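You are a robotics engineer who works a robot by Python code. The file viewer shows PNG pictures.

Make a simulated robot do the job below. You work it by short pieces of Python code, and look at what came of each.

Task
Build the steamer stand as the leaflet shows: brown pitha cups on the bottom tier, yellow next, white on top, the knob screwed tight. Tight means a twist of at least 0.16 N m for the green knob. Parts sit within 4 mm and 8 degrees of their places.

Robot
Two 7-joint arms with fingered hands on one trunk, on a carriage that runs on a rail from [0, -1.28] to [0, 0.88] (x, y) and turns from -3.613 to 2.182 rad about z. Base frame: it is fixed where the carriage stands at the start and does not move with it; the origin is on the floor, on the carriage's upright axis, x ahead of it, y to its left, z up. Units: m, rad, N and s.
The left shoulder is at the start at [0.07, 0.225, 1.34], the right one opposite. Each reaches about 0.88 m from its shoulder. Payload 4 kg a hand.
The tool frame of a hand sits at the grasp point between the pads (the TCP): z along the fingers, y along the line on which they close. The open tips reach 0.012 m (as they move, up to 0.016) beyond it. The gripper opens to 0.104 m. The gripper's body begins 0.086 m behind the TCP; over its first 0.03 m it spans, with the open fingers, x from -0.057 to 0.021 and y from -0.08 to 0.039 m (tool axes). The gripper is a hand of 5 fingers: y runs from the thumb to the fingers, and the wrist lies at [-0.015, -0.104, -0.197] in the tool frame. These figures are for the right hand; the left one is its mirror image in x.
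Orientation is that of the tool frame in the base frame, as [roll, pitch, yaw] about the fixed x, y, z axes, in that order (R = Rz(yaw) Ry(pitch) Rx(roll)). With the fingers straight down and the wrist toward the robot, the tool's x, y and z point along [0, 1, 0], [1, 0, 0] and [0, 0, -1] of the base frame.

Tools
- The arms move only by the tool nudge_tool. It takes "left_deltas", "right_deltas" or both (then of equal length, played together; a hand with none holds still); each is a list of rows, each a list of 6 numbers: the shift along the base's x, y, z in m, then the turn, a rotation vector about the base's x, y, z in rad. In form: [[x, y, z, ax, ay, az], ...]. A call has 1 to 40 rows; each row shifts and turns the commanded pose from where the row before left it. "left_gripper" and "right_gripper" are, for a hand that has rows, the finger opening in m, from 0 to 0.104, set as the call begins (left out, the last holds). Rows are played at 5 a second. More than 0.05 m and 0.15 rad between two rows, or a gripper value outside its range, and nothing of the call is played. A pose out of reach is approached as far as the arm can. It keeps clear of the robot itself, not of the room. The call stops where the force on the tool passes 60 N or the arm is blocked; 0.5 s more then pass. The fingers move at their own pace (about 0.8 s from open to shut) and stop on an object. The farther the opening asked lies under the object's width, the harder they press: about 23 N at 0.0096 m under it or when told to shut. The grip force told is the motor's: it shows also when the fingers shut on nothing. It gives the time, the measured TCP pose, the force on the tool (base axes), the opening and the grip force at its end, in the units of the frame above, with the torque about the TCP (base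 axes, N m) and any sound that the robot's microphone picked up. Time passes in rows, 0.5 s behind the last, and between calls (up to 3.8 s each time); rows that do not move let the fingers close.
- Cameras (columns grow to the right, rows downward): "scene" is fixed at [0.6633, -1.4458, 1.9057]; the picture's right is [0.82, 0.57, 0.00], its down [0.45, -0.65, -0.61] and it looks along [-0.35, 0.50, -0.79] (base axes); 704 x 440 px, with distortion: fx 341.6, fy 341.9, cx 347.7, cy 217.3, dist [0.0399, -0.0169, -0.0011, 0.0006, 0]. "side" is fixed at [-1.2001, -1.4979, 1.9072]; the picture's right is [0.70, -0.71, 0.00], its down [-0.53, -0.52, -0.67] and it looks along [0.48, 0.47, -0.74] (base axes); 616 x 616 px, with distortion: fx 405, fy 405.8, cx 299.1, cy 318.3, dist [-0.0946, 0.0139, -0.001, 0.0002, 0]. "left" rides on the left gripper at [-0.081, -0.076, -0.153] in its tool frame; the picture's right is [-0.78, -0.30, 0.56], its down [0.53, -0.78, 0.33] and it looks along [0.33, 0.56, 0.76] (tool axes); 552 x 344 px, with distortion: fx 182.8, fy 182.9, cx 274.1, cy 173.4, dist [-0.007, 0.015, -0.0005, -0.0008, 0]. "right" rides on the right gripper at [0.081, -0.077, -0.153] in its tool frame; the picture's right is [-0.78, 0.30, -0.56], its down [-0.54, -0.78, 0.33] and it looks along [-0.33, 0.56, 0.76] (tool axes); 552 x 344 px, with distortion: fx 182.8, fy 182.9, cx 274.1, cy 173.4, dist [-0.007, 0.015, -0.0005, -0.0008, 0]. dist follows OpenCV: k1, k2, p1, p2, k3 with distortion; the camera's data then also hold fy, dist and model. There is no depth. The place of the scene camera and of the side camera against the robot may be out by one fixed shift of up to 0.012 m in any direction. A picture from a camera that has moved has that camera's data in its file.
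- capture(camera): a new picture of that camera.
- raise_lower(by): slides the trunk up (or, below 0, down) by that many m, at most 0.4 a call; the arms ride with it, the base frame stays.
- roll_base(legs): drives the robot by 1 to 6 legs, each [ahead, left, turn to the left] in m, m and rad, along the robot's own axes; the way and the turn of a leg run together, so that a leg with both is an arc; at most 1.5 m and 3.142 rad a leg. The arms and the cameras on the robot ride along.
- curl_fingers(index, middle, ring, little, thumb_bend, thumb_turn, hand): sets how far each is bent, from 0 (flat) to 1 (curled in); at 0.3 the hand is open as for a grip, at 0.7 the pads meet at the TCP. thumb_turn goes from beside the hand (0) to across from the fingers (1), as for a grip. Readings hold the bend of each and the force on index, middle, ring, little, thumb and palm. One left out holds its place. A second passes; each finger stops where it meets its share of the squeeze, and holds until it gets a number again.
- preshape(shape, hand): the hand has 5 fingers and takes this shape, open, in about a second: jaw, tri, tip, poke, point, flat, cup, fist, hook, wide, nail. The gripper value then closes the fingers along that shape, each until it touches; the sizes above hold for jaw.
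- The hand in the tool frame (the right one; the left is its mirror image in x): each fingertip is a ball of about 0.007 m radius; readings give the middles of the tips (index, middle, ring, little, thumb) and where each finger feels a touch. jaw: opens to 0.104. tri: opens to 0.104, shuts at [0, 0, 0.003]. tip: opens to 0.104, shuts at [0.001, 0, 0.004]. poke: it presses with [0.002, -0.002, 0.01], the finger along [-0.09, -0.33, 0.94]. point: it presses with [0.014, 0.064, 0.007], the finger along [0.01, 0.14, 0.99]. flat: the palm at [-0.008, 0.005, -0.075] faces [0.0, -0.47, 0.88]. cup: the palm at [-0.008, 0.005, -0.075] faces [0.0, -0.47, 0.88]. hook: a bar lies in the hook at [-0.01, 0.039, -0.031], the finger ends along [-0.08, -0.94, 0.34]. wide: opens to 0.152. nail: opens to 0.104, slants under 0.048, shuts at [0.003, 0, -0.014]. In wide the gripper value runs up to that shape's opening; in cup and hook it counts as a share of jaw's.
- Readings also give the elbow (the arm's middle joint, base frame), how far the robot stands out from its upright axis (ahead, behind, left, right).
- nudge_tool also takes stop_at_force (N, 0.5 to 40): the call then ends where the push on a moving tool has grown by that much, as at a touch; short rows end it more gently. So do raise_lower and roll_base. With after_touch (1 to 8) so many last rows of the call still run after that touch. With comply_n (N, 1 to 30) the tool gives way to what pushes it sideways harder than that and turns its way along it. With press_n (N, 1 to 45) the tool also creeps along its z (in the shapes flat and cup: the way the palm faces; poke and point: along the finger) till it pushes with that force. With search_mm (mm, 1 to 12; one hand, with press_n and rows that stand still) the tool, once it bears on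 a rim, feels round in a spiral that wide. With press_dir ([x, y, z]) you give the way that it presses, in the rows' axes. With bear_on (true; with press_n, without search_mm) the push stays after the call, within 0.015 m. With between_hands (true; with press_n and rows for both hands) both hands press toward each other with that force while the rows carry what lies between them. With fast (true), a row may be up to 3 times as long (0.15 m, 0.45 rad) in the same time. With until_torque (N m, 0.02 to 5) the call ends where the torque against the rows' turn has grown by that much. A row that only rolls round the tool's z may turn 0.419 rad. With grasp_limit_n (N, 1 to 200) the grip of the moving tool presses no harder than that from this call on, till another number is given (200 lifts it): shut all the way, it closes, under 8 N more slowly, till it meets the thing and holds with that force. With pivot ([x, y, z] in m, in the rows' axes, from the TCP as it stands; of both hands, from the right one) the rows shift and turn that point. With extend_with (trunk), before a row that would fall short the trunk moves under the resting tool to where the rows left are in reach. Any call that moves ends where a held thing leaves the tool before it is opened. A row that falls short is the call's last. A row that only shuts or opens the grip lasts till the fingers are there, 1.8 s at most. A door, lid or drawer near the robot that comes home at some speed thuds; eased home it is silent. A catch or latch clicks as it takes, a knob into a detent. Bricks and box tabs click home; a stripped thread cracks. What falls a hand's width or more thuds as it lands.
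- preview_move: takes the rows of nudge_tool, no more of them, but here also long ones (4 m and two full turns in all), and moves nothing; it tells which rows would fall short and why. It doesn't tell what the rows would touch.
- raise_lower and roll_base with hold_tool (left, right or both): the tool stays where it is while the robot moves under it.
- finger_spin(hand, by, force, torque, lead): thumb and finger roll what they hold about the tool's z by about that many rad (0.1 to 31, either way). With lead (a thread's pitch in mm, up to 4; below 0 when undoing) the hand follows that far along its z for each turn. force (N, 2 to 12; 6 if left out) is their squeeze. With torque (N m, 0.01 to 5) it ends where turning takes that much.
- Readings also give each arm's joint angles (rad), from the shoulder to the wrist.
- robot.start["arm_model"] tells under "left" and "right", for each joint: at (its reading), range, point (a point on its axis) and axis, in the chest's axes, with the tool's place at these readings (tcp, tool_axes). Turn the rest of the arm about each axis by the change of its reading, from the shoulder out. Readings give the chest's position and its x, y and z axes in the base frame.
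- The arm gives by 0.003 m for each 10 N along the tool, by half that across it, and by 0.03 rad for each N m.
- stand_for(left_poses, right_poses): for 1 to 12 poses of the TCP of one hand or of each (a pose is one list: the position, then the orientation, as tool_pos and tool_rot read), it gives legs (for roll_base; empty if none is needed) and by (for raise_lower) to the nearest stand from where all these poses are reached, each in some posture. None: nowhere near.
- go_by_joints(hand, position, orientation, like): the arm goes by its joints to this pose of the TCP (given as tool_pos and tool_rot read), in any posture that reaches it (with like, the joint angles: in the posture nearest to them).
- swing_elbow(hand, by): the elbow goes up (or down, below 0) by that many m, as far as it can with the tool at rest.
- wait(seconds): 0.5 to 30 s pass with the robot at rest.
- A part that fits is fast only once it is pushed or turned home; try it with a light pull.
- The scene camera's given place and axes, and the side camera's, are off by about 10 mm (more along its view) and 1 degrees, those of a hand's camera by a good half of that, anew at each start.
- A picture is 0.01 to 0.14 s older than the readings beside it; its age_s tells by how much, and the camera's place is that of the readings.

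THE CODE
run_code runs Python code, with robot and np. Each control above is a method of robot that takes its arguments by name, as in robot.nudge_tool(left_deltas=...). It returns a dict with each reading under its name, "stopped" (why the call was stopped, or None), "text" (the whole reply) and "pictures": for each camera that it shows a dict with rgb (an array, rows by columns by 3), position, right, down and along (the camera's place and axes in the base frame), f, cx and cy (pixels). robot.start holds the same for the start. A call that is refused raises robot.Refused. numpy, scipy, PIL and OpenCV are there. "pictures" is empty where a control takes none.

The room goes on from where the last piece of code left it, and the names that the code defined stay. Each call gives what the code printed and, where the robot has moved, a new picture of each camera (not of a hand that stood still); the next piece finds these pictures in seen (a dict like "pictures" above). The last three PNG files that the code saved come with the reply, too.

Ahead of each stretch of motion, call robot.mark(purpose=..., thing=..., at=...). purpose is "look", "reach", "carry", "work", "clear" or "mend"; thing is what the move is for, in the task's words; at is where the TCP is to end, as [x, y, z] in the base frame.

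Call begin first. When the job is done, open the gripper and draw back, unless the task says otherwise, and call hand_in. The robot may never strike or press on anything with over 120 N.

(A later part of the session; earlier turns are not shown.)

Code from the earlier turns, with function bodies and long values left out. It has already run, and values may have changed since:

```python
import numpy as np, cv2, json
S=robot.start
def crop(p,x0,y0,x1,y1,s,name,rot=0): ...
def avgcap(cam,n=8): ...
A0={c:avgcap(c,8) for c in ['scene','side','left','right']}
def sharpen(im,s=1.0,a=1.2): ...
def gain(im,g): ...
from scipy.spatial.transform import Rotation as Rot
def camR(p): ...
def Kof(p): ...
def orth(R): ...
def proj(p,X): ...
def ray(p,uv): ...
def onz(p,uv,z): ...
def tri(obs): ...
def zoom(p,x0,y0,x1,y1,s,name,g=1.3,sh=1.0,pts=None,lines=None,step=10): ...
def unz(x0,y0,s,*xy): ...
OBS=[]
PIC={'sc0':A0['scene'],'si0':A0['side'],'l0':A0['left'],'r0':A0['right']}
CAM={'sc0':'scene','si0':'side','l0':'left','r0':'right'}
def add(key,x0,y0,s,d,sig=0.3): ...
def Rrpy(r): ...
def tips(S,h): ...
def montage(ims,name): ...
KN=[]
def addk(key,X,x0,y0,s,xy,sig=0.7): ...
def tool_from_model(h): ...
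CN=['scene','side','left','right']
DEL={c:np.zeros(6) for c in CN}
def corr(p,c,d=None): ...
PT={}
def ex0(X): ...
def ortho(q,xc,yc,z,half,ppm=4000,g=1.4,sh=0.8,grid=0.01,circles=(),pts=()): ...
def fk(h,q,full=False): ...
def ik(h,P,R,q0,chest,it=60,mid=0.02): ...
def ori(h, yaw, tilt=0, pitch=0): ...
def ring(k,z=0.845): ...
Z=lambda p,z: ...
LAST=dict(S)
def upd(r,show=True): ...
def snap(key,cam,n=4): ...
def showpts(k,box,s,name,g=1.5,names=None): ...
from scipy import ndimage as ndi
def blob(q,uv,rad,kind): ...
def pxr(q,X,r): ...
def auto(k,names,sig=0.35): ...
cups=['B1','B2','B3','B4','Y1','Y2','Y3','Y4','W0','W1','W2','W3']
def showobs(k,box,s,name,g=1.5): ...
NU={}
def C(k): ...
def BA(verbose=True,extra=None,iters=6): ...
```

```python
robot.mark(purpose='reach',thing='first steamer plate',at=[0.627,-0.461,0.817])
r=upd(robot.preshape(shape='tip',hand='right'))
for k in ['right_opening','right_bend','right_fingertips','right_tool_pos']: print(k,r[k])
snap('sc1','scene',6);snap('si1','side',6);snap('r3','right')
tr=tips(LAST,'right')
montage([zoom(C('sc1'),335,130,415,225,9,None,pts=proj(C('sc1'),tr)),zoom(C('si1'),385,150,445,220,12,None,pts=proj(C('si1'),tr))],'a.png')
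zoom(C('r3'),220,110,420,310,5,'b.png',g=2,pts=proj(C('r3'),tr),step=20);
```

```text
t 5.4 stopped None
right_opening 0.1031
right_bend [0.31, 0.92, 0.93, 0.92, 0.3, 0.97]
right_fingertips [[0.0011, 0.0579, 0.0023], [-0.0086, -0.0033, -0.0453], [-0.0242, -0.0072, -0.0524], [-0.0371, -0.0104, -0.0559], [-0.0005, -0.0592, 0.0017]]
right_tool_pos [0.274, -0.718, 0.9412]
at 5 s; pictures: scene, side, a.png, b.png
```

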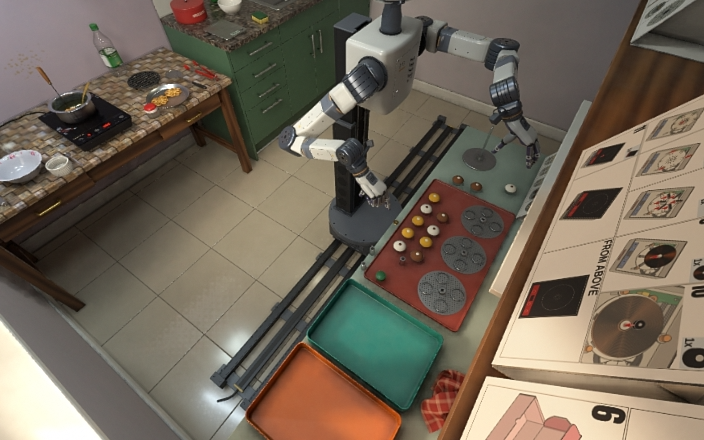

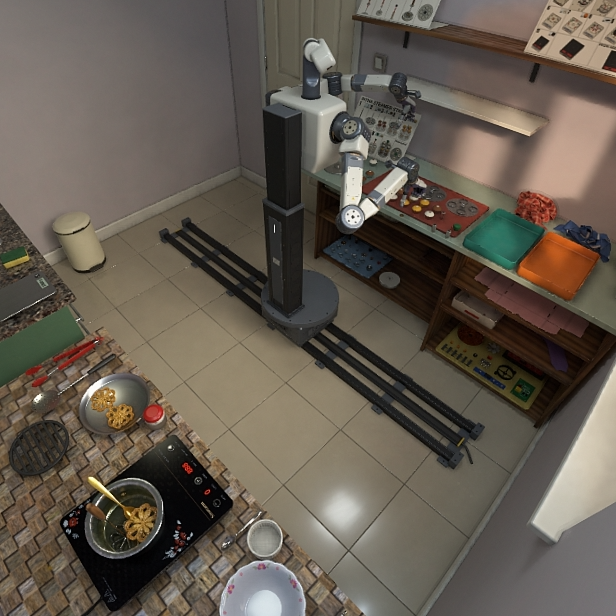

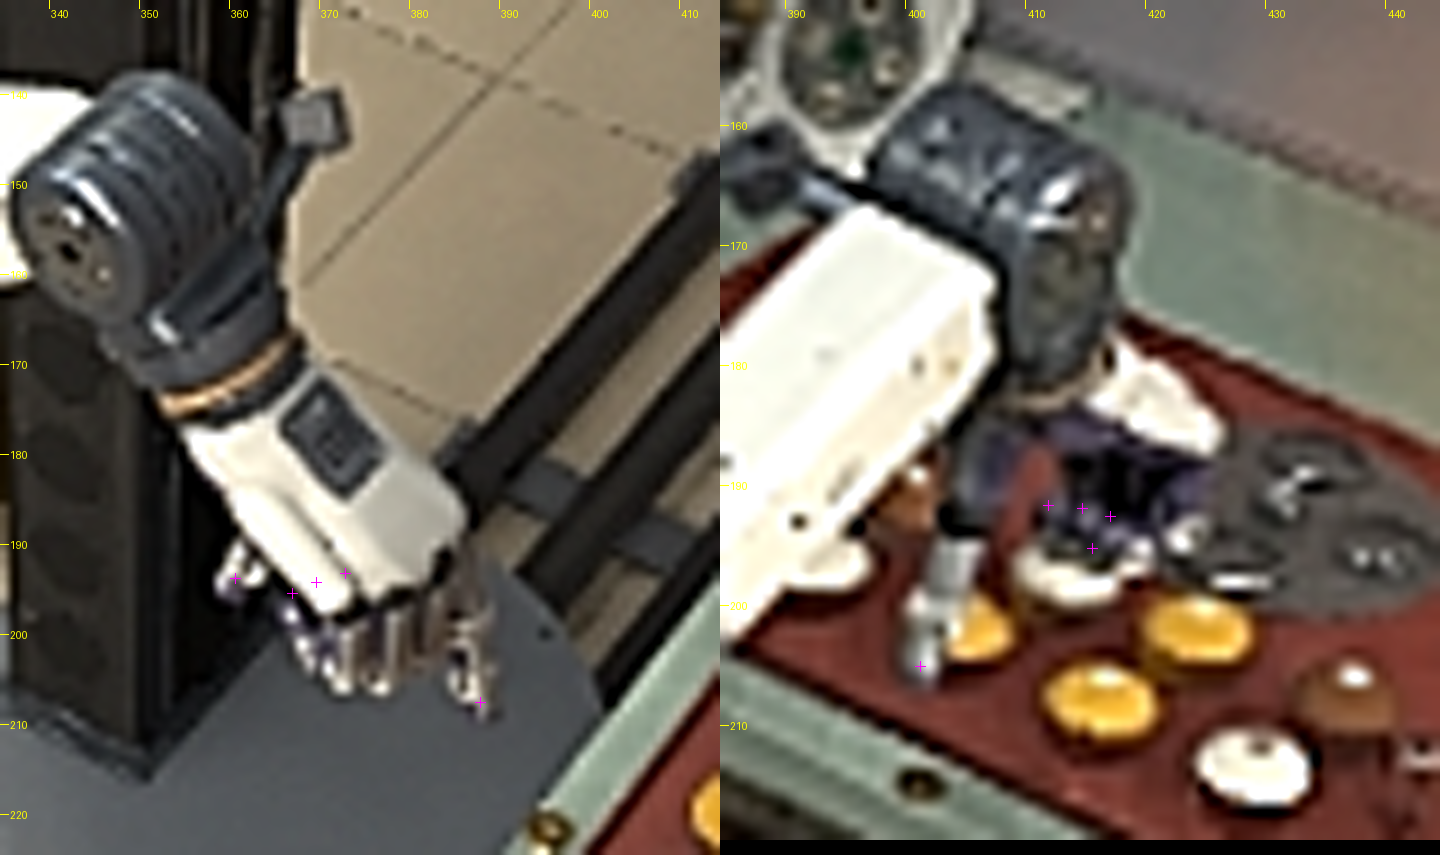

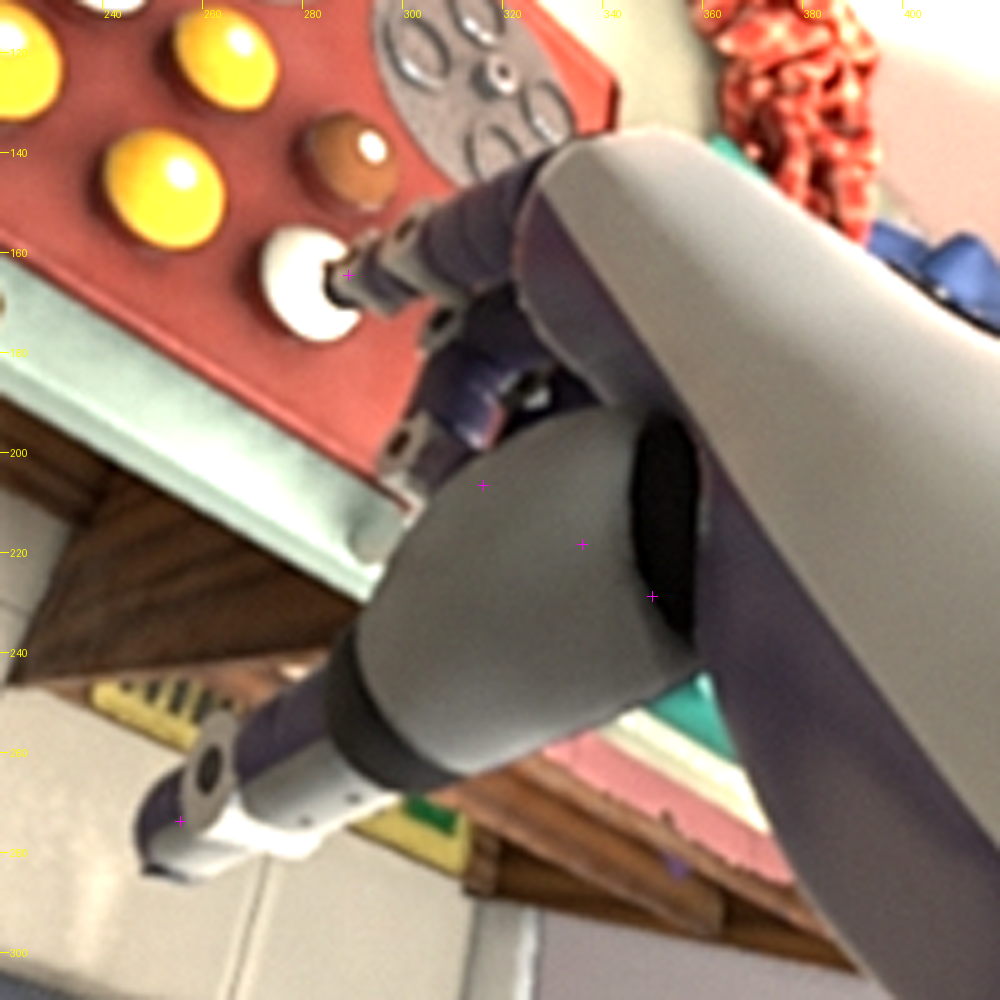

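```python
from scipy.spatial.transform import Slerp
def meas(h): return np.array(LAST[h+'_tool_pos'],float),Rrpy(LAST[h+'_tool_rot'])
CMD={'left':[np.array([0.6137,-0.4293,1.1152]),Rrpy([np.pi,0,1.573])],'right':[np.array([0.2732,-0.7177,0.9416]),Rrpy([np.pi,0,1.573])]}
def curve(P0,R0_,wps,blend=0.04):
    Ps=[np.array(P0,float)]+[np.array(w[0],float) for w in wps]; Rs=[R0_]
    for w in wps: Rs.append(Rs[-1] if w[1] is None else w[1])
    L=[max(np.linalg.norm(Ps[i+1]-Ps[i]),0.3*np.linalg.norm(Rot.from_matrix(Rs[i+1]@Rs[i].T).as_rotvec()),1e-6) for i in range(len(wps))]
    s=np.r_[0,np.cumsum(L)]; sl=Slerp(s,Rot.from_matrix(np.array(Rs))); Ps=np.array(Ps)
    lin=lambda u:np.array([np.interp(u,s,Ps[:,j]) for j in range(3)])
    bl=[0]+[min(wps[i-1][2] if len(wps[i-1])>2 else blend,L[i-1]/2,L[i]/2) for i in range(1,len(wps))]+[0]
    def f(u):
        u=min(max(u,0),s[-1])
        for i in range(1,len(wps)):
            b=bl[i]
            if b>0 and abs(u-s[i])<b:
                t=(u-s[i]+b)/(2*b); P=(1-t)**2*lin(s[i]-b)+2*t*(1-t)*Ps[i]+t*t*lin(s[i]+b)
                ra=(sl(s[i]-b)*sl(s[i]).inv()).as_rotvec(); rb=(sl(s[i]+b)*sl(s[i]).inv()).as_rotvec()
                return P,(Rot.from_rotvec((1-t)**2*ra+t*t*rb)*sl(s[i])).as_matrix()
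        return lin(u),sl(u).as_matrix()
    return f,s[-1]
def prof(n,ramp=2.5):
    k=np.arange(n)+0.5; v=np.minimum(1,np.minimum(k,n-k)/ramp); return np.cumsum(v)/v.sum()
def nrows(L,v,ramp=2.5):
    n=1
    while L*np.diff(np.r_[0,prof(n,ramp)]).max()>v: n+=1
    return n
def mkrows(h,wps,v=0.04,n=None,ramp=2.5,start=None):
    P,R=start or CMD[h]; f,L=curve(P,R,wps); n=n or nrows(L,v,ramp); rows=[]
    for u in prof(n,ramp):
        p,r=f(u*L); rows.append(np.r_[p-P,Rot.from_matrix(r@R.T).as_rotvec()].tolist()); P,R=p,r
    return rows
def apply(h,rows):
    P,R=CMD[h]
    for w in rows: P=P+np.array(w[:3]); R=Rot.from_rotvec(w[3:]).as_matrix()@R
    CMD[h]=[P,R]
def plan(right=None,left=None,v=0.04,ramp=2.5,hold=0):
    W={h:w for h,w in(('right',right),('left',left)) if w is not None}
    n=max(len(mkrows(h,w,v,ramp=ramp)) for h,w in W.items())
    return {h+'_deltas':mkrows(h,w,n=n,ramp=ramp)+[[0.]*6]*hold for h,w in W.items()}
def report(h,r=None):
    p,R=meas(h); e=Rot.from_matrix(R@CMD[h][1].T).as_rotvec()
    print(' ',h,'pos',p.round(4),'err mm',((p-CMD[h][0])*1000).round(1),'mrad',(e*1000).round(0),'F',LAST[h+'_force'],'T',LAST[h+'_torque'],'open',LAST[h+'_opening'],'grip',LAST[h+'_finger_force'])
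def run(rows,**kw):
    r=robot.nudge_tool(**rows,**kw); upd(r)
    for h in('right','left'):
        if h+'_deltas' in rows:
            apply(h,rows[h+'_deltas']); report(h)
            if r.get('stopped') or kw.get('press_n') or kw.get('comply_n'): CMD[h]=list(meas(h))
    extra=[l for l in r['text'].split('\n') if not l.startswith(('left_','right_','clock','trunk travel','robot x','stands out','chest'))]
    if extra: print(extra)
    return r
def prev(rows):
    r=robot.preview_move(**rows); print(r['text']); return r
TILT=27
Rp=ori('right',45,TILT)
rows=plan(right=[((0.45,-0.60,0.95),ori('right',22,TILT/2),0.1),(Z(PT['P1'],0.865),Rp)],
          left=[((0.53,-0.10,1.09),ori('left',-25),0.1),((0.47,0.06,0.99),ori('left',-45))])
print(len(rows['right_deltas'])); prev(rows);
```

```text
16
left hand would fall short: row 13, 14, 15 (row 13: joint 7 at its end (1 is at the shoulder); short by 0.029 m and 0.052 rad; another posture of the arm reaches the last pose; with extend_with the robot looks for a place from which the rows are in reach)
left fingertips at the last pose, as now bent (base frame): [[0.507, 0.014, 0.986], [0.52, 0.026, 0.985], [0.532, 0.037, 0.989], [0.541, 0.05, 1.008], [0.428, 0.101, 0.987]]
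right fingertips at the last pose, as now bent (base frame): [[0.666, -0.418, 0.862], [0.645, -0.483, 0.901], [0.655, -0.499, 0.9], [0.661, -0.509, 0.898], [0.585, -0.502, 0.863]]
at 5 s; pictures: scene, side
```

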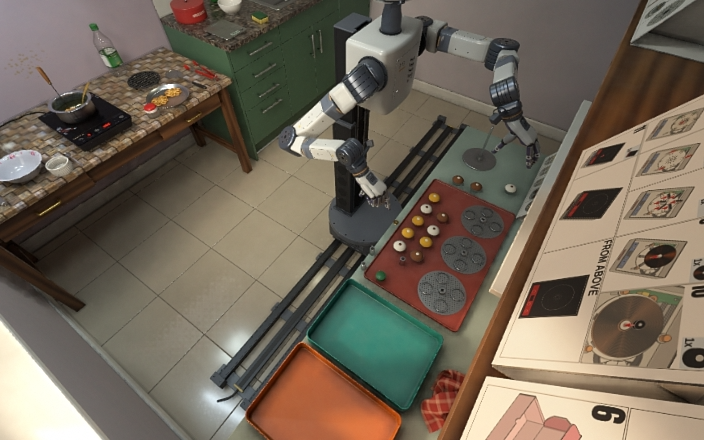

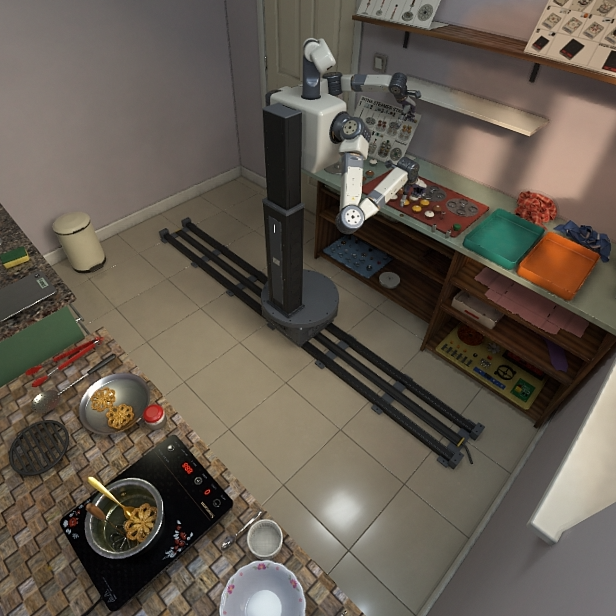

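```python
CH=np.array([0.0,-0.3085,1.241])
HB=np.array([[x,y,z] for x in(-0.058,0.024) for y in(-0.068,0.074) for z in(-0.1,0.011)]+[[0.1,-0.077,-0.153]])
def simj(h,qa,qb,n=11):
    Pa=fk(h,qa)[0]+CH;Pb=fk(h,qb)[0]+CH; hb=HB*([1,1,1] if h=='right' else [-1,1,1])
    for t in np.linspace(0,1,n):
        q=np.array(qa)*(1-t)+np.array(qb)*t; p,r,pts,_=fk(h,q,True); p=p+CH; B=p+hb@r.T
        u=np.clip((p-Pa)@(Pb-Pa)/((Pb-Pa)@(Pb-Pa)),0,1)
        print(round(t,1),'tcp',p.round(3),'dev',round(np.linalg.norm(p-Pa-u*(Pb-Pa)),3),'maxx',B[:,0].max().round(3),'minz',B[:,2].min().round(3),'wrist',(pts[5]+CH).round(2),'elbow',(pts[3]+CH).round(2))
qa=LAST['left_joint angles']
for P,yw in [((0.45,0.08,1.02),-45)]:
    qb,e,er,m,el=ik('left',P,ori('left',yw),[0.6,0.8,-1.0,1.8,0.5,-1.0,0.8],CH); print(qb.round(2),m,el); simj('left',qa,qb)
```

```text
[ 0.77  1.61 -0.86  1.95  1.89 -0.9  -0.56] 0.5595958091725488 [0.08124891 0.25676971 1.24812835]
0.0 tcp [ 0.613 -0.43   1.113] dev 0.0 maxx 0.687 minz 1.102 wrist [ 0.51 -0.42  1.31] elbow [ 0.41 -0.11  1.26]
0.1 tcp [ 0.571 -0.448  1.095] dev 0.049 maxx 0.678 minz 1.034 wrist [ 0.54 -0.34  1.29] elbow [ 0.41 -0.06  1.23]
0.2 tcp [ 0.548 -0.451  1.135] dev 0.072 maxx 0.663 minz 1.044 wrist [ 0.56 -0.27  1.27] elbow [ 0.4  -0.    1.21]
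0.3 tcp [ 0.565 -0.418  1.202] dev 0.101 maxx 0.664 minz 1.092 wrist [ 0.57 -0.2   1.24] elbow [0.38 0.05 1.18]
0.4 tcp [ 0.618 -0.341  1.257] dev 0.159 maxx 0.689 minz 1.131 wrist [ 0.57 -0.13  1.22] elbow [0.35 0.1  1.17]
0.5 tcp [ 0.679 -0.23   1.27 ] dev 0.221 maxx 0.71 minz 1.146 wrist [ 0.55 -0.06  1.2 ] elbow [0.31 0.14 1.16]
0.6 tcp [ 0.717 -0.108  1.233] dev 0.256 maxx 0.742 minz 1.107 wrist [0.53 0.01 1.19] elbow [0.26 0.18 1.16]
0.7 tcp [ 0.71  -0.004  1.162] dev 0.249 maxx 0.736 minz 1.069 wrist [0.5  0.06 1.19] elbow [0.22 0.21 1.16]
0.8 tcp [0.655 0.065 1.085] dev 0.197 maxx 0.718 minz 1.054 wrist [0.46 0.11 1.19] elbow [0.17 0.24 1.18]
0.9 tcp [0.562 0.091 1.031] dev 0.11 maxx 0.649 minz 1.003 wrist [0.42 0.14 1.2 ] elbow [0.12 0.25 1.21]
1.0 tcp [0.45 0.08 1.02] dev 0.0 maxx 0.543 minz 1.009 wrist [0.39 0.16 1.22] elbow [0.08 0.26 1.25]
at 5 s; pictures: none, as the robot has not moved
```

```python
def track(h,rows,q,start=None):
    P,R=start or CMD[h]; out=[]
    for w in rows:
        P=P+np.array(w[:3]); R=Rot.from_rotvec(w[3:]).as_matrix()@R
        q,e,er,m,el=ik(h,P,R,q,CH,it=8); out.append((q,e,m))
    return out
Pm=(0.42,0.03,1.08)
rw=mkrows('left',[(Pm,ori('left',-10))]); o=track('left',rw,qa); qm=o[-1][0]; print(qm.round(2),o[-1][1:])
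for seed in ([0.6,0.8,-1.0,1.8,0.5,-1.0,0.8],):
    qb,e,er,m,el=ik('left',(0.45,0.07,1.0),ori('left',-45),seed,CH,it=8); print(qb.round(2),e,m,el); simj('left',qm,qb)
rows=plan(right=[((0.45,-0.60,0.95),ori('right',22,TILT/2),0.1),(Z(PT['P1'],0.865),Rp)],left=[(Pm,ori('left',-10))])
prev(rows);
```

```text
[ 1.43  1.64 -1.3   2.35 -1.82  1.11 -2.53] (np.float64(7.850462293418876e-17), np.float64(0.16250071070125127))
[ 0.75  1.59 -0.9   1.97  1.84 -0.85 -0.53] 2.1177265628661236e-11 0.5429274183417989 [0.08615969 0.25664487 1.24206767]
0.0 tcp [0.42 0.03 1.08] dev 0.0 maxx 0.503 minz 1.069 wrist [0.32 0.06 1.28] elbow [0.07 0.26 1.25]
0.1 tcp [ 0.408 -0.047  1.099] dev 0.08 maxx 0.494 minz 1.053 wrist [0.33 0.07 1.27] elbow [0.07 0.26 1.25]
0.2 tcp [ 0.413 -0.098  1.152] dev 0.146 maxx 0.504 minz 1.076 wrist [0.34 0.08 1.27] elbow [0.07 0.26 1.25]
0.3 tcp [ 0.442 -0.109  1.216] dev 0.195 maxx 0.517 minz 1.125 wrist [0.35 0.09 1.26] elbow [0.07 0.26 1.25]
0.4 tcp [ 0.49  -0.079  1.263] dev 0.225 maxx 0.558 minz 1.136 wrist [0.35 0.1  1.25] elbow [0.07 0.26 1.25]
0.5 tcp [ 0.542 -0.02   1.274] dev 0.235 maxx 0.596 minz 1.155 wrist [0.36 0.11 1.24] elbow [0.08 0.26 1.25]
0.6 tcp [0.579 0.047 1.241] dev 0.228 maxx 0.619 minz 1.132 wrist [0.37 0.12 1.23] elbow [0.08 0.26 1.25]
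0.7 tcp [0.589 0.1   1.174] dev 0.206 maxx 0.625 minz 1.113 wrist [0.37 0.13 1.23] elbow [0.08 0.26 1.25]
0.8 tcp [0.565 0.123 1.095] dev 0.157 maxx 0.63 minz 1.055 wrist [0.38 0.13 1.22] elbow [0.08 0.26 1.24]
0.9 tcp [0.514 0.11  1.029] dev 0.081 maxx 0.601 minz 1.006 wrist [0.38 0.14 1.21] elbow [0.08 0.26 1.24]
1.0 tcp [0.45 0.07 1.  ] dev 0.0 maxx 0.543 minz 0.989 wrist [0.39 0.15 1.2 ] elbow [0.09 0.26 1.24]
every row is in reach
left fingertips at the last pose, as now bent (base frame): [[0.476, 0.014, 1.076], [0.48, 0.031, 1.075], [0.483, 0.047, 1.079], [0.483, 0.063, 1.098], [0.361, 0.04, 1.077]]
right fingertips at the last pose, as now bent (base frame): [[0.667, -0.419, 0.863], [0.645, -0.484, 0.901], [0.655, -0.499, 0.901], [0.662, -0.51, 0.898], [0.585, -0.502, 0.863]]
at 5 s; pictures: scene, side
```

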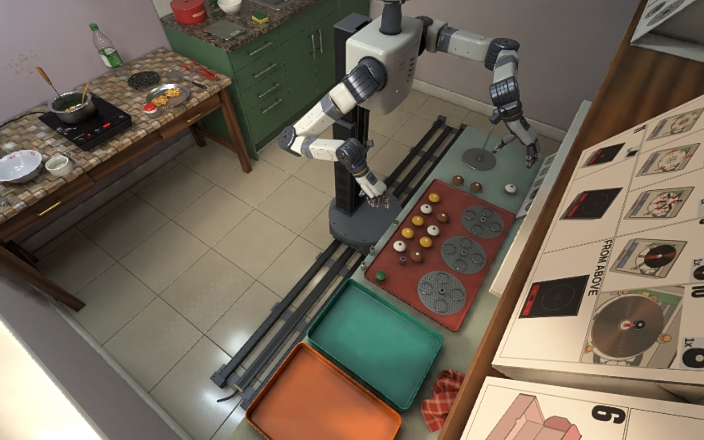

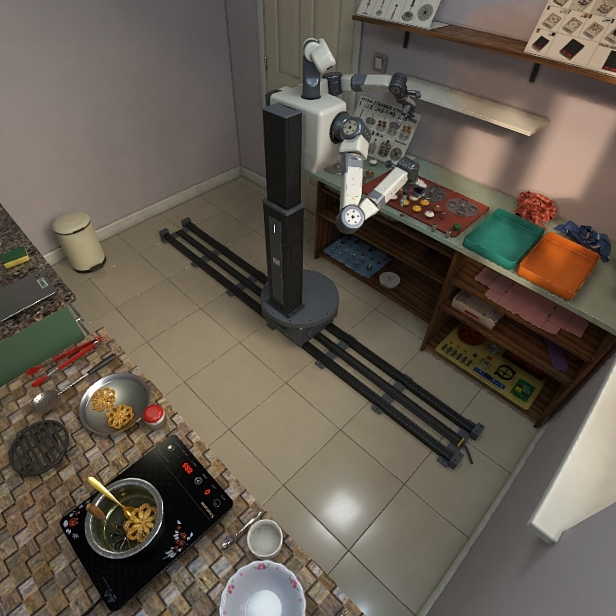

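```python
robot.mark(purpose='reach',thing='first steamer plate',at=[0.627,-0.461,0.865])
r=run(rows,right_gripper=0.040)
for k in ['right_fingertips','right_joint angles','left_joint angles','left_elbow','right_elbow','chest position']: print(k,r[k])
snap('r4','right');snap('l4','left')
tr=tips(LAST,'right')
zoom(C('r4'),150,80,400,300,5,'a.png',g=1.5,pts=np.r_[proj(C('r4'),tr[[0,4]]),proj(C('r4'),[PT[n] for n in PT])],step=20);
```

```text
t 8.8 stopped None
  right pos [ 0.6285 -0.461   0.8669] err mm [ 1.3 -0.2  1.9] mrad [ 4. -0.  1.] F [-0.6, -0.1, -0.2] T [-0.03, -0.01, 0.0] open 0.0396 grip 0.0
  left pos [0.4187 0.0292 1.0791] err mm [-1.3 -0.8 -0.9] mrad [-3.  3.  1.] F [1.6, 0.4, 1.2] T [0.0, 0.0, 0.01] open 0.1036 grip 0.1
["left joints allow a turn about the tool's z of: [0.175, -5.76]", "right joints allow a turn about the tool's z of: [2.443, -0.524]"]
right_fingertips [[-0.0006, 0.0272, 0.0042], [-0.0089, -0.0044, -0.0471], [-0.0246, -0.007, -0.0544], [-0.0371, -0.0086, -0.0619], [-0.0003, -0.028, 0.0027]]
right_joint angles [0.761, 0.333, -0.375, 1.011, 1.227, -1.395, -0.529]
left_joint angles [1.403, 1.642, -1.269, 2.351, -1.817, 1.11, -2.532]
left_elbow [0.0638, 0.2553, 1.2467]
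right_elbow [0.3074, -0.6374, 1.0163]
chest position [0.0012, -0.3086, 1.2388]
at 9 s; pictures: scene, right, left, side, a.png
```

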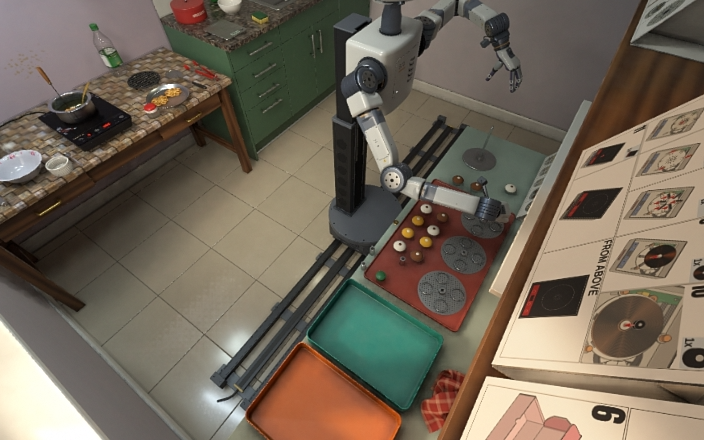

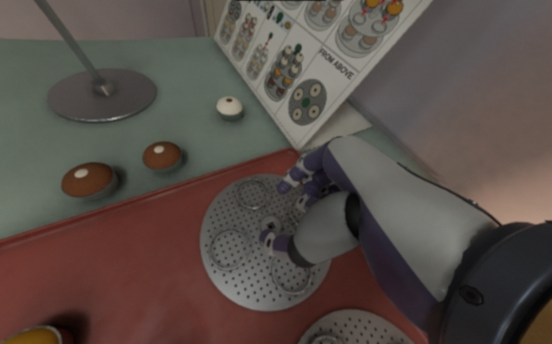

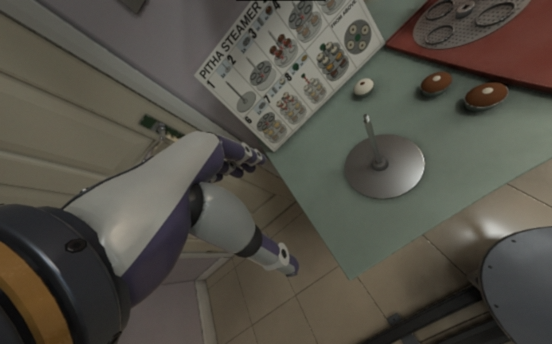

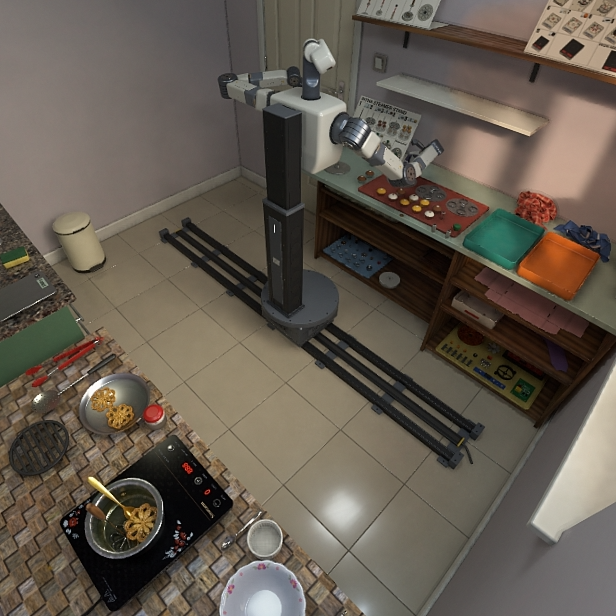

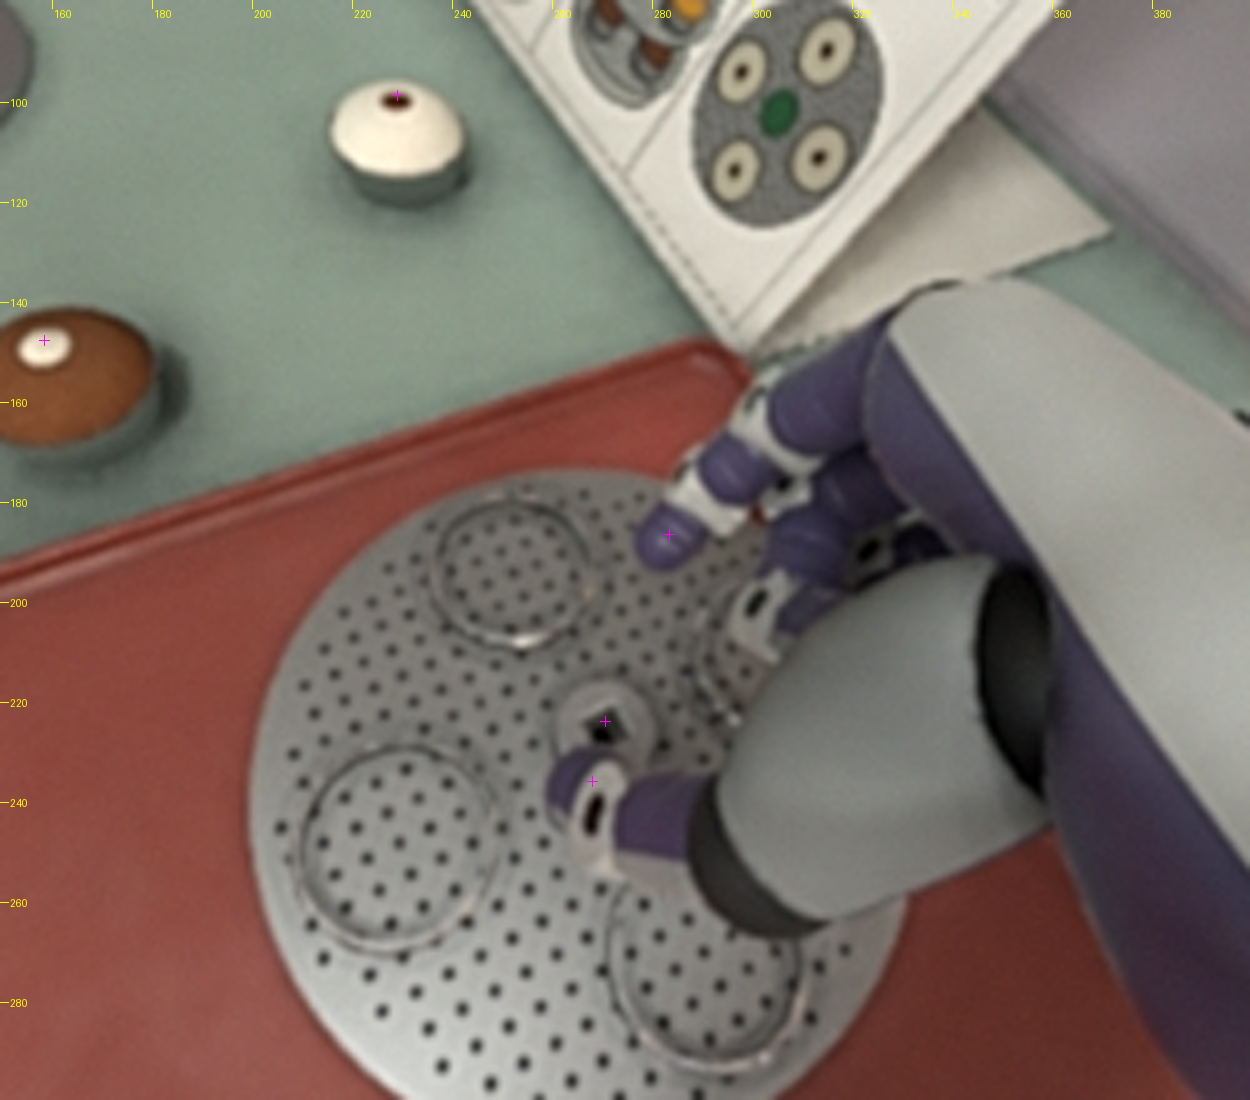

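```python
add('r4',150,80,5,dict(P1=(604,724)))
auto('r4',['W0','B1','B2']); auto('l4',['W0','B1','B2','P1'])
def camtool(k):
    # tool pose as implied by the picture's own camera data
    h=CAM[k]; p=PIC[k]; Rc,tc=MOUNT[h]; R=orth(camR(p)).T@Rc; return p['position']-R@tc,R
MOUNT={}
for h in('left','right'):
    ks=[k for k in PIC if CAM[k]==h and k!='r3']
    Rc=orth(np.mean([camR(PIC[k])@Rrpy(PIC[k].get('state',S)[h+'_tool_rot']) for k in ks],0))
    tc=np.mean([(PIC[k]['position']-PIC[k].get('state',S)[h+'_tool_pos'])@Rrpy(PIC[k].get('state',S)[h+'_tool_rot']) for k in ks],0)
    MOUNT[h]=(Rc,tc); print(h,tc.round(4))
MOUNT['left']=(MOUNT['left'][0],np.array([-0.0809,-0.0762,-0.1532])); MOUNT['right']=(MOUNT['right'][0],np.array([0.0812,-0.0766,-0.1533]))
p,R=camtool('r4'); print(p.round(4)); T=p+np.array(LAST['right_fingertips'])@R.T
addk('r4',T[0],150,80,5,(666,540),0.7); addk('r4',T[4],150,80,5,(582,783),0.9)
montage([zoom(C('l4'),345,100,405,185,12,None,pts=proj(C('l4'),PT['ROD'])),zoom(C('r4'),20,0,170,130,7,None)],'a.png')
BA(['P1','B1','B2','W0','ROD'],extra=ex0)
ortho(C('r4'),PT['P1'][0],PT['P1'][1],0.8055,0.09,6000).save('b.png')
zoom(C('r4'),205,0,340,130,9,'c.png',g=1.6);
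```

```text
r4 {'W0': [-0.3, 1.1], 'B1': [0.5, 1.7], 'B2': [-0.2, 1.5]}
l4 {'W0': [0.1, 0.6], 'B1': [-0.5, 0.4], 'B2': [0.0, 0.4]}
left [-0.0807 -0.0763 -0.1533]
right [ 0.0815 -0.0762 -0.153 ]
[ 0.6279 -0.4609  0.8643]
cost 69.8 232 big []
left [ 4.3  3.2  3.7  5.7 -7.4  1. ] [0.8 0.8 0.9 1.9 2.1 1.4]
right [-2.   0.2  6.3 -1.   1.9 -6. ] [0.6 0.6 0.8 2.  1.9 1.5]
B1 [ 0.456 -0.318  0.829] [0.6 0.5 0.8]
B2 [ 0.5359 -0.3102  0.8287] [0.5 0.6 0.8]
P1 [ 0.627  -0.4613  0.8182] [0.6 0.5 1. ]
ROD [ 0.4787 -0.1244  0.981 ] [0.6 0.8 2. ]
W0 [ 0.6588 -0.2382  0.8288] [0.6 0.6 0.9]
at 9 s; pictures: a.png, b.png, c.png
```

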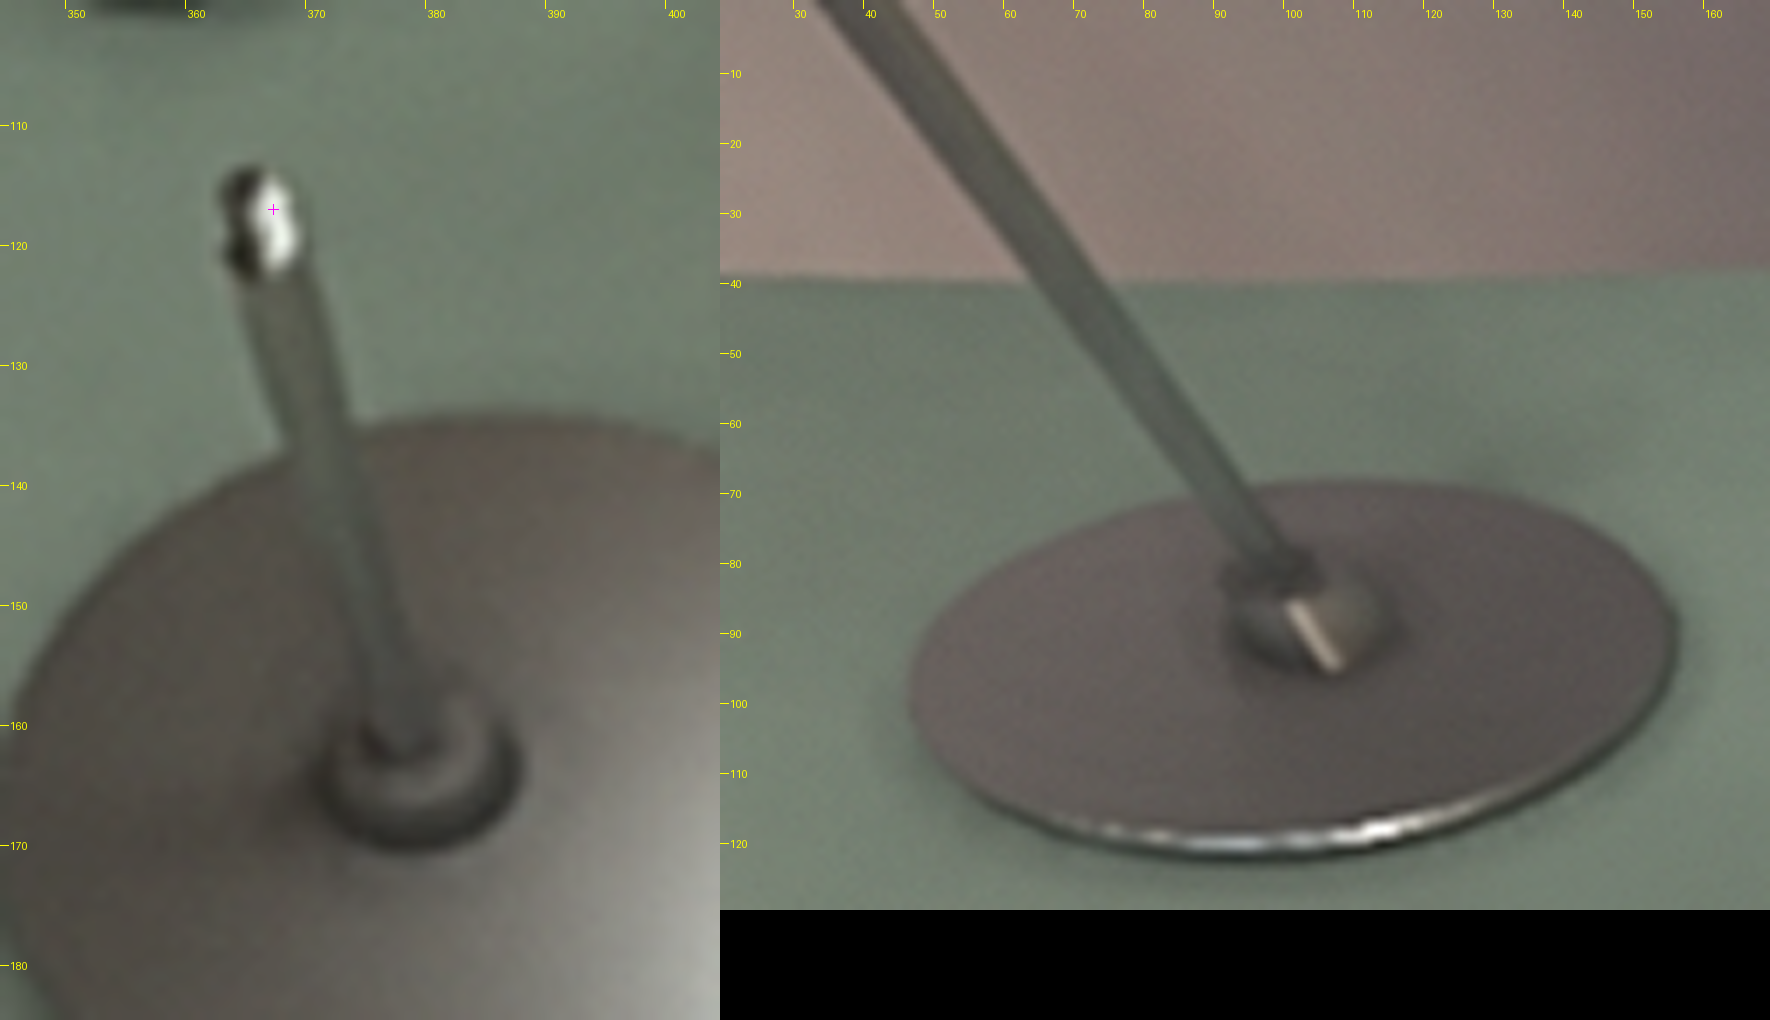

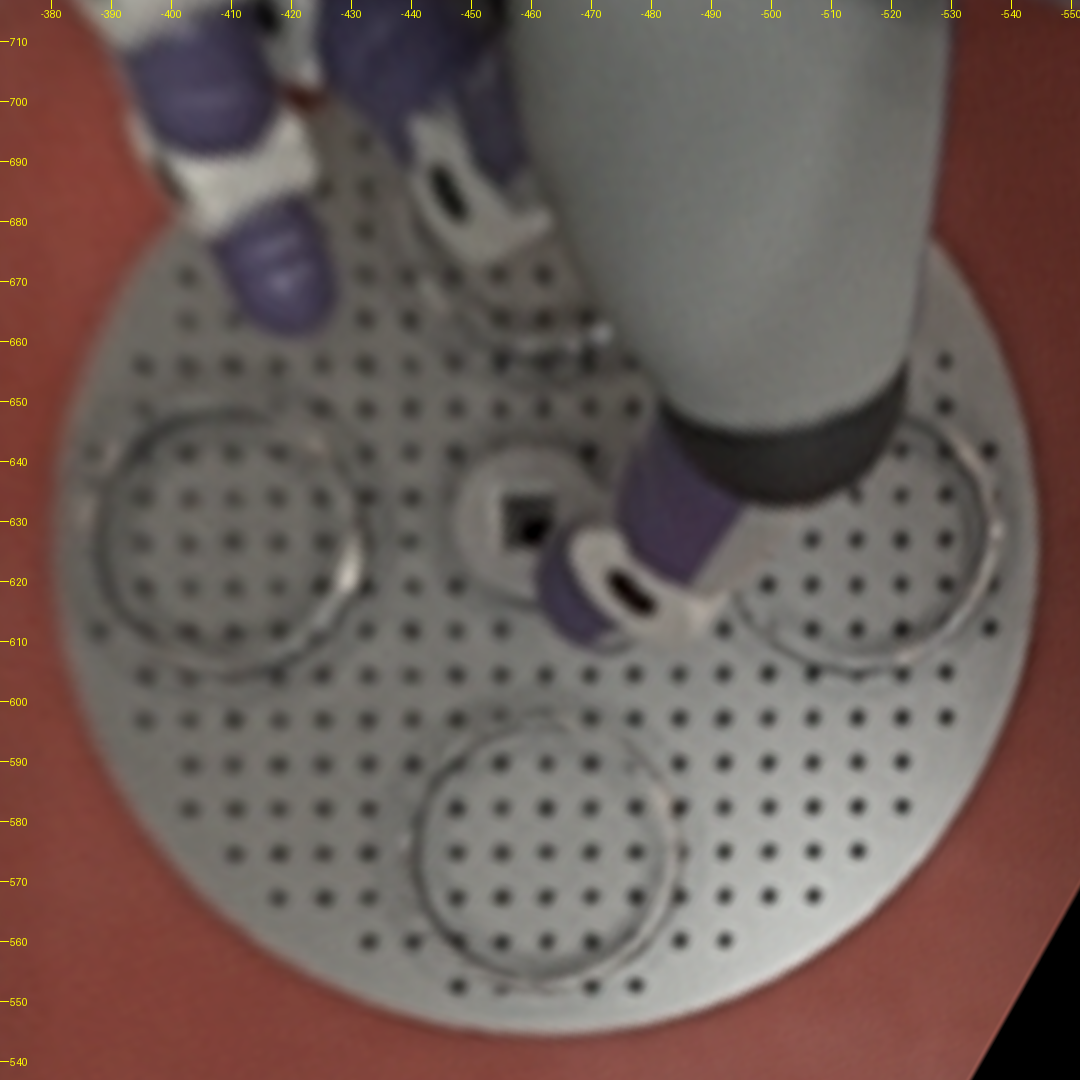

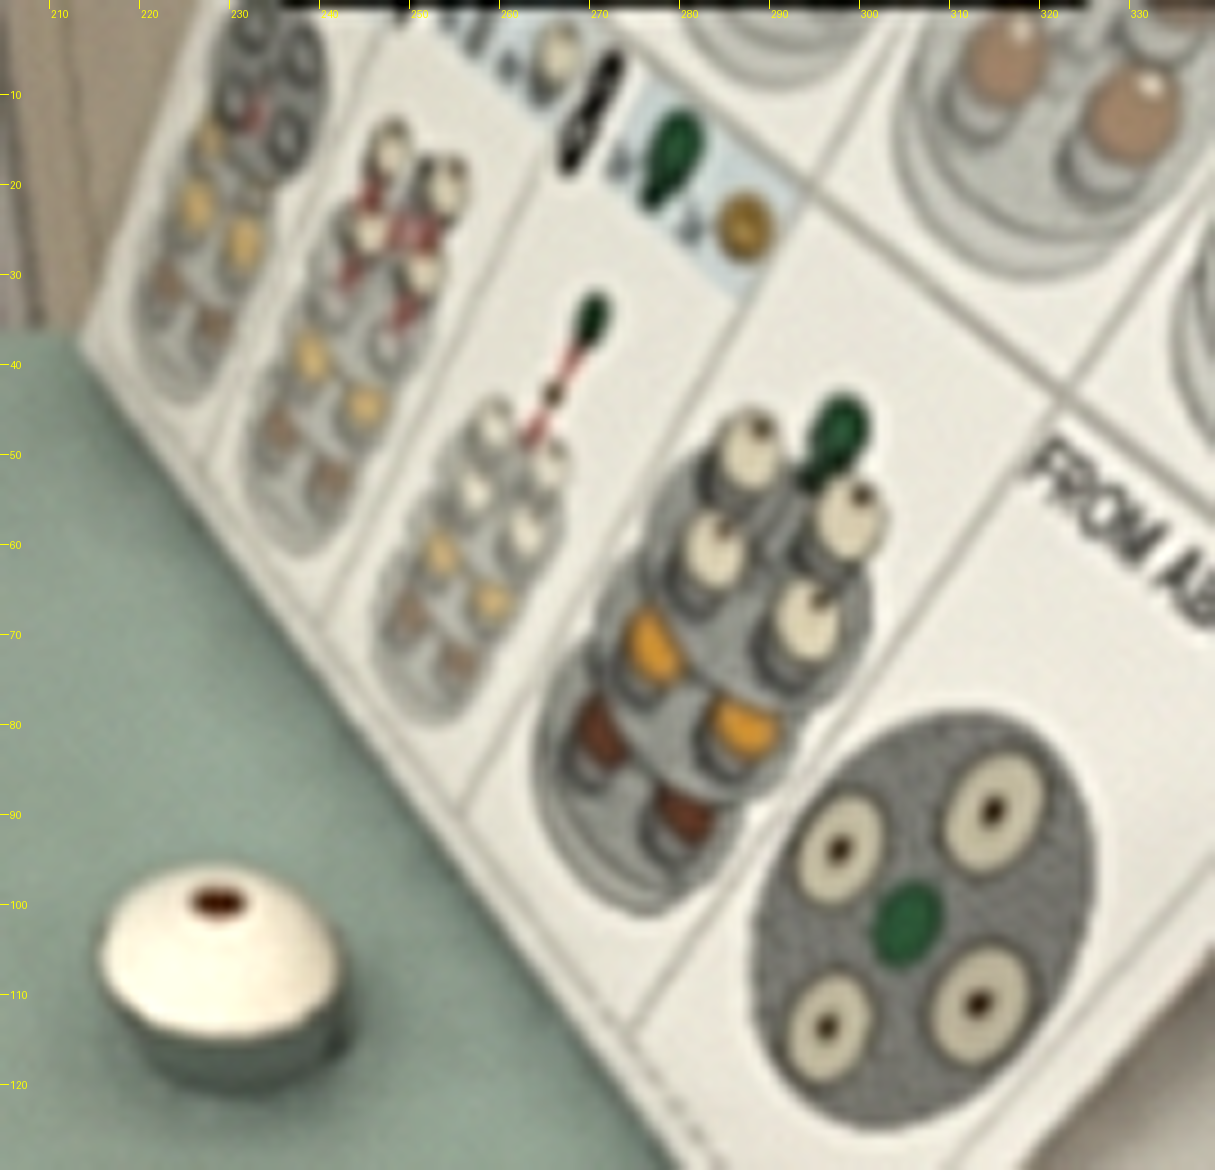

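```python
qa=LAST['left_joint angles']
PL=np.array([0.45,0.07,1.0]); RL=ori('left',-45)
for seed in ([0.3,0.9,-0.7,1.9,0.8,-1.0,0.3],[0.3,0.6,-0.3,2.0,0.6,-1.4,0.5]):
    qb,e,er,m,el=ik('left',PL,RL,seed,CH,it=8); print(qb.round(2),e,m,el); simj('left',qa,qb,9)
```

```text
[ 0.28  1.6  -0.44  1.97  1.85 -0.83 -0.54] 8.749404501659391e-14 0.5429077438799352 [0.08699074 0.25654377 1.24752853]
0.0 tcp [0.419 0.029 1.08 ] dev 0.0 maxx 0.503 minz 1.069 wrist [0.32 0.06 1.28] elbow [0.07 0.26 1.25]
0.1 tcp [ 0.406 -0.062  1.109] dev 0.097 maxx 0.495 minz 1.054 wrist [0.33 0.07 1.27] elbow [0.07 0.26 1.25]
0.2 tcp [ 0.424 -0.108  1.183] dev 0.172 maxx 0.509 minz 1.098 wrist [0.34 0.08 1.26] elbow [0.07 0.26 1.25]
0.4 tcp [ 0.476 -0.091  1.253] dev 0.218 maxx 0.546 minz 1.131 wrist [0.35 0.09 1.25] elbow [0.07 0.26 1.25]
0.5 tcp [ 0.541 -0.022  1.272] dev 0.233 maxx 0.595 minz 1.153 wrist [0.36 0.11 1.24] elbow [0.08 0.26 1.25]
0.6 tcp [0.584 0.06  1.226] dev 0.222 maxx 0.62 minz 1.126 wrist [0.37 0.12 1.23] elbow [0.08 0.26 1.25]
0.8 tcp [0.581 0.114 1.134] dev 0.185 maxx 0.631 minz 1.085 wrist [0.38 0.13 1.22] elbow [0.08 0.26 1.25]
0.9 tcp [0.528 0.115 1.043] dev 0.1 maxx 0.611 minz 1.015 wrist [0.38 0.14 1.21] elbow [0.09 0.26 1.25]
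1.0 tcp [0.45 0.07 1.  ] dev 0.0 maxx 0.543 minz 0.989 wrist [0.39 0.15 1.2 ] elbow [0.09 0.26 1.25]
[ 0.    1.13  0.19  1.97  1.51 -1.33 -0.47] 1.2501383633628625e-14 0.5428882918713858 [0.08978855 0.22557939 1.09943845]
0.0 tcp [0.419 0.029 1.08 ] dev 0.0 maxx 0.503 minz 1.069 wrist [0.32 0.06 1.28] elbow [0.07 0.26 1.25]
0.1 tcp [ 0.425 -0.085  1.132] dev 0.125 maxx 0.509 minz 1.084 wrist [0.34 0.06 1.28] elbow [0.09 0.26 1.24]
0.2 tcp [ 0.445 -0.142  1.23 ] dev 0.229 maxx 0.53 minz 1.155 wrist [0.35 0.06 1.28] elbow [0.11 0.25 1.23]
0.4 tcp [ 0.495 -0.121  1.323] dev 0.295 maxx 0.572 minz 1.197 wrist [0.37 0.06 1.27] elbow [0.12 0.25 1.22]
0.5 tcp [ 0.562 -0.038  1.352] dev 0.315 maxx 0.63 minz 1.226 wrist [0.38 0.06 1.27] elbow [0.13 0.25 1.2 ]
0.6 tcp [0.612 0.057 1.293] dev 0.288 maxx 0.664 minz 1.185 wrist [0.39 0.08 1.25] elbow [0.13 0.24 1.17]
0.8 tcp [0.61  0.114 1.174] dev 0.228 maxx 0.669 minz 1.116 wrist [0.4  0.1  1.24] elbow [0.13 0.24 1.15]
0.9 tcp [0.55  0.111 1.058] dev 0.122 maxx 0.635 minz 1.032 wrist [0.4  0.12 1.22] elbow [0.11 0.23 1.12]
1.0 tcp [0.45 0.07 1.  ] dev 0.0 maxx 0.543 minz 0.989 wrist [0.39 0.15 1.2 ] elbow [0.09 0.23 1.1 ]
at 9 s; pictures: none, as the robot has not moved
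```

```python
def rpy(R): return Rot.from_matrix(R).as_euler('xyz').tolist()
robot.mark(purpose='clear',thing='left hand, ready beside the stand for the cups',at=PL.tolist())
try:
    r=upd(robot.go_by_joints(hand='left',position=PL.tolist(),orientation=rpy(RL),like=[0.5,1.3,-0.7,1.97,1.4,-0.95,-0.1]))
    CMD['left']=[PL.copy(),RL]; report('left'); print(r['left_joint angles'],r['left_elbow'],r['right_tool_pos'],r['chest position'])
    snap('l5','left')
    zoom(C('l5'),300,20,500,220,6,'a.png',pts=proj(C('l5'),[PT[n] for n in PT]),step=20)
except robot.Refused as e: print('refused',e)
```

```text
t 14.1 stopped None
  left pos [0.4498 0.0695 0.9999] err mm [-0.2 -0.5 -0.1] mrad [ 2. -3. -0.] F [0.1, 0.4, -0.1] T [0.0, -0.03, -0.01] open 0.1036 grip 0.1
[0.572, 1.59, -0.717, 1.972, 1.843, -0.845, -0.536] [0.0825, 0.2558, 1.2434] [0.6285, -0.4614, 0.8666] [0.0014, -0.3086, 1.2388]
at 14 s; pictures: scene, left, side, a.png
```

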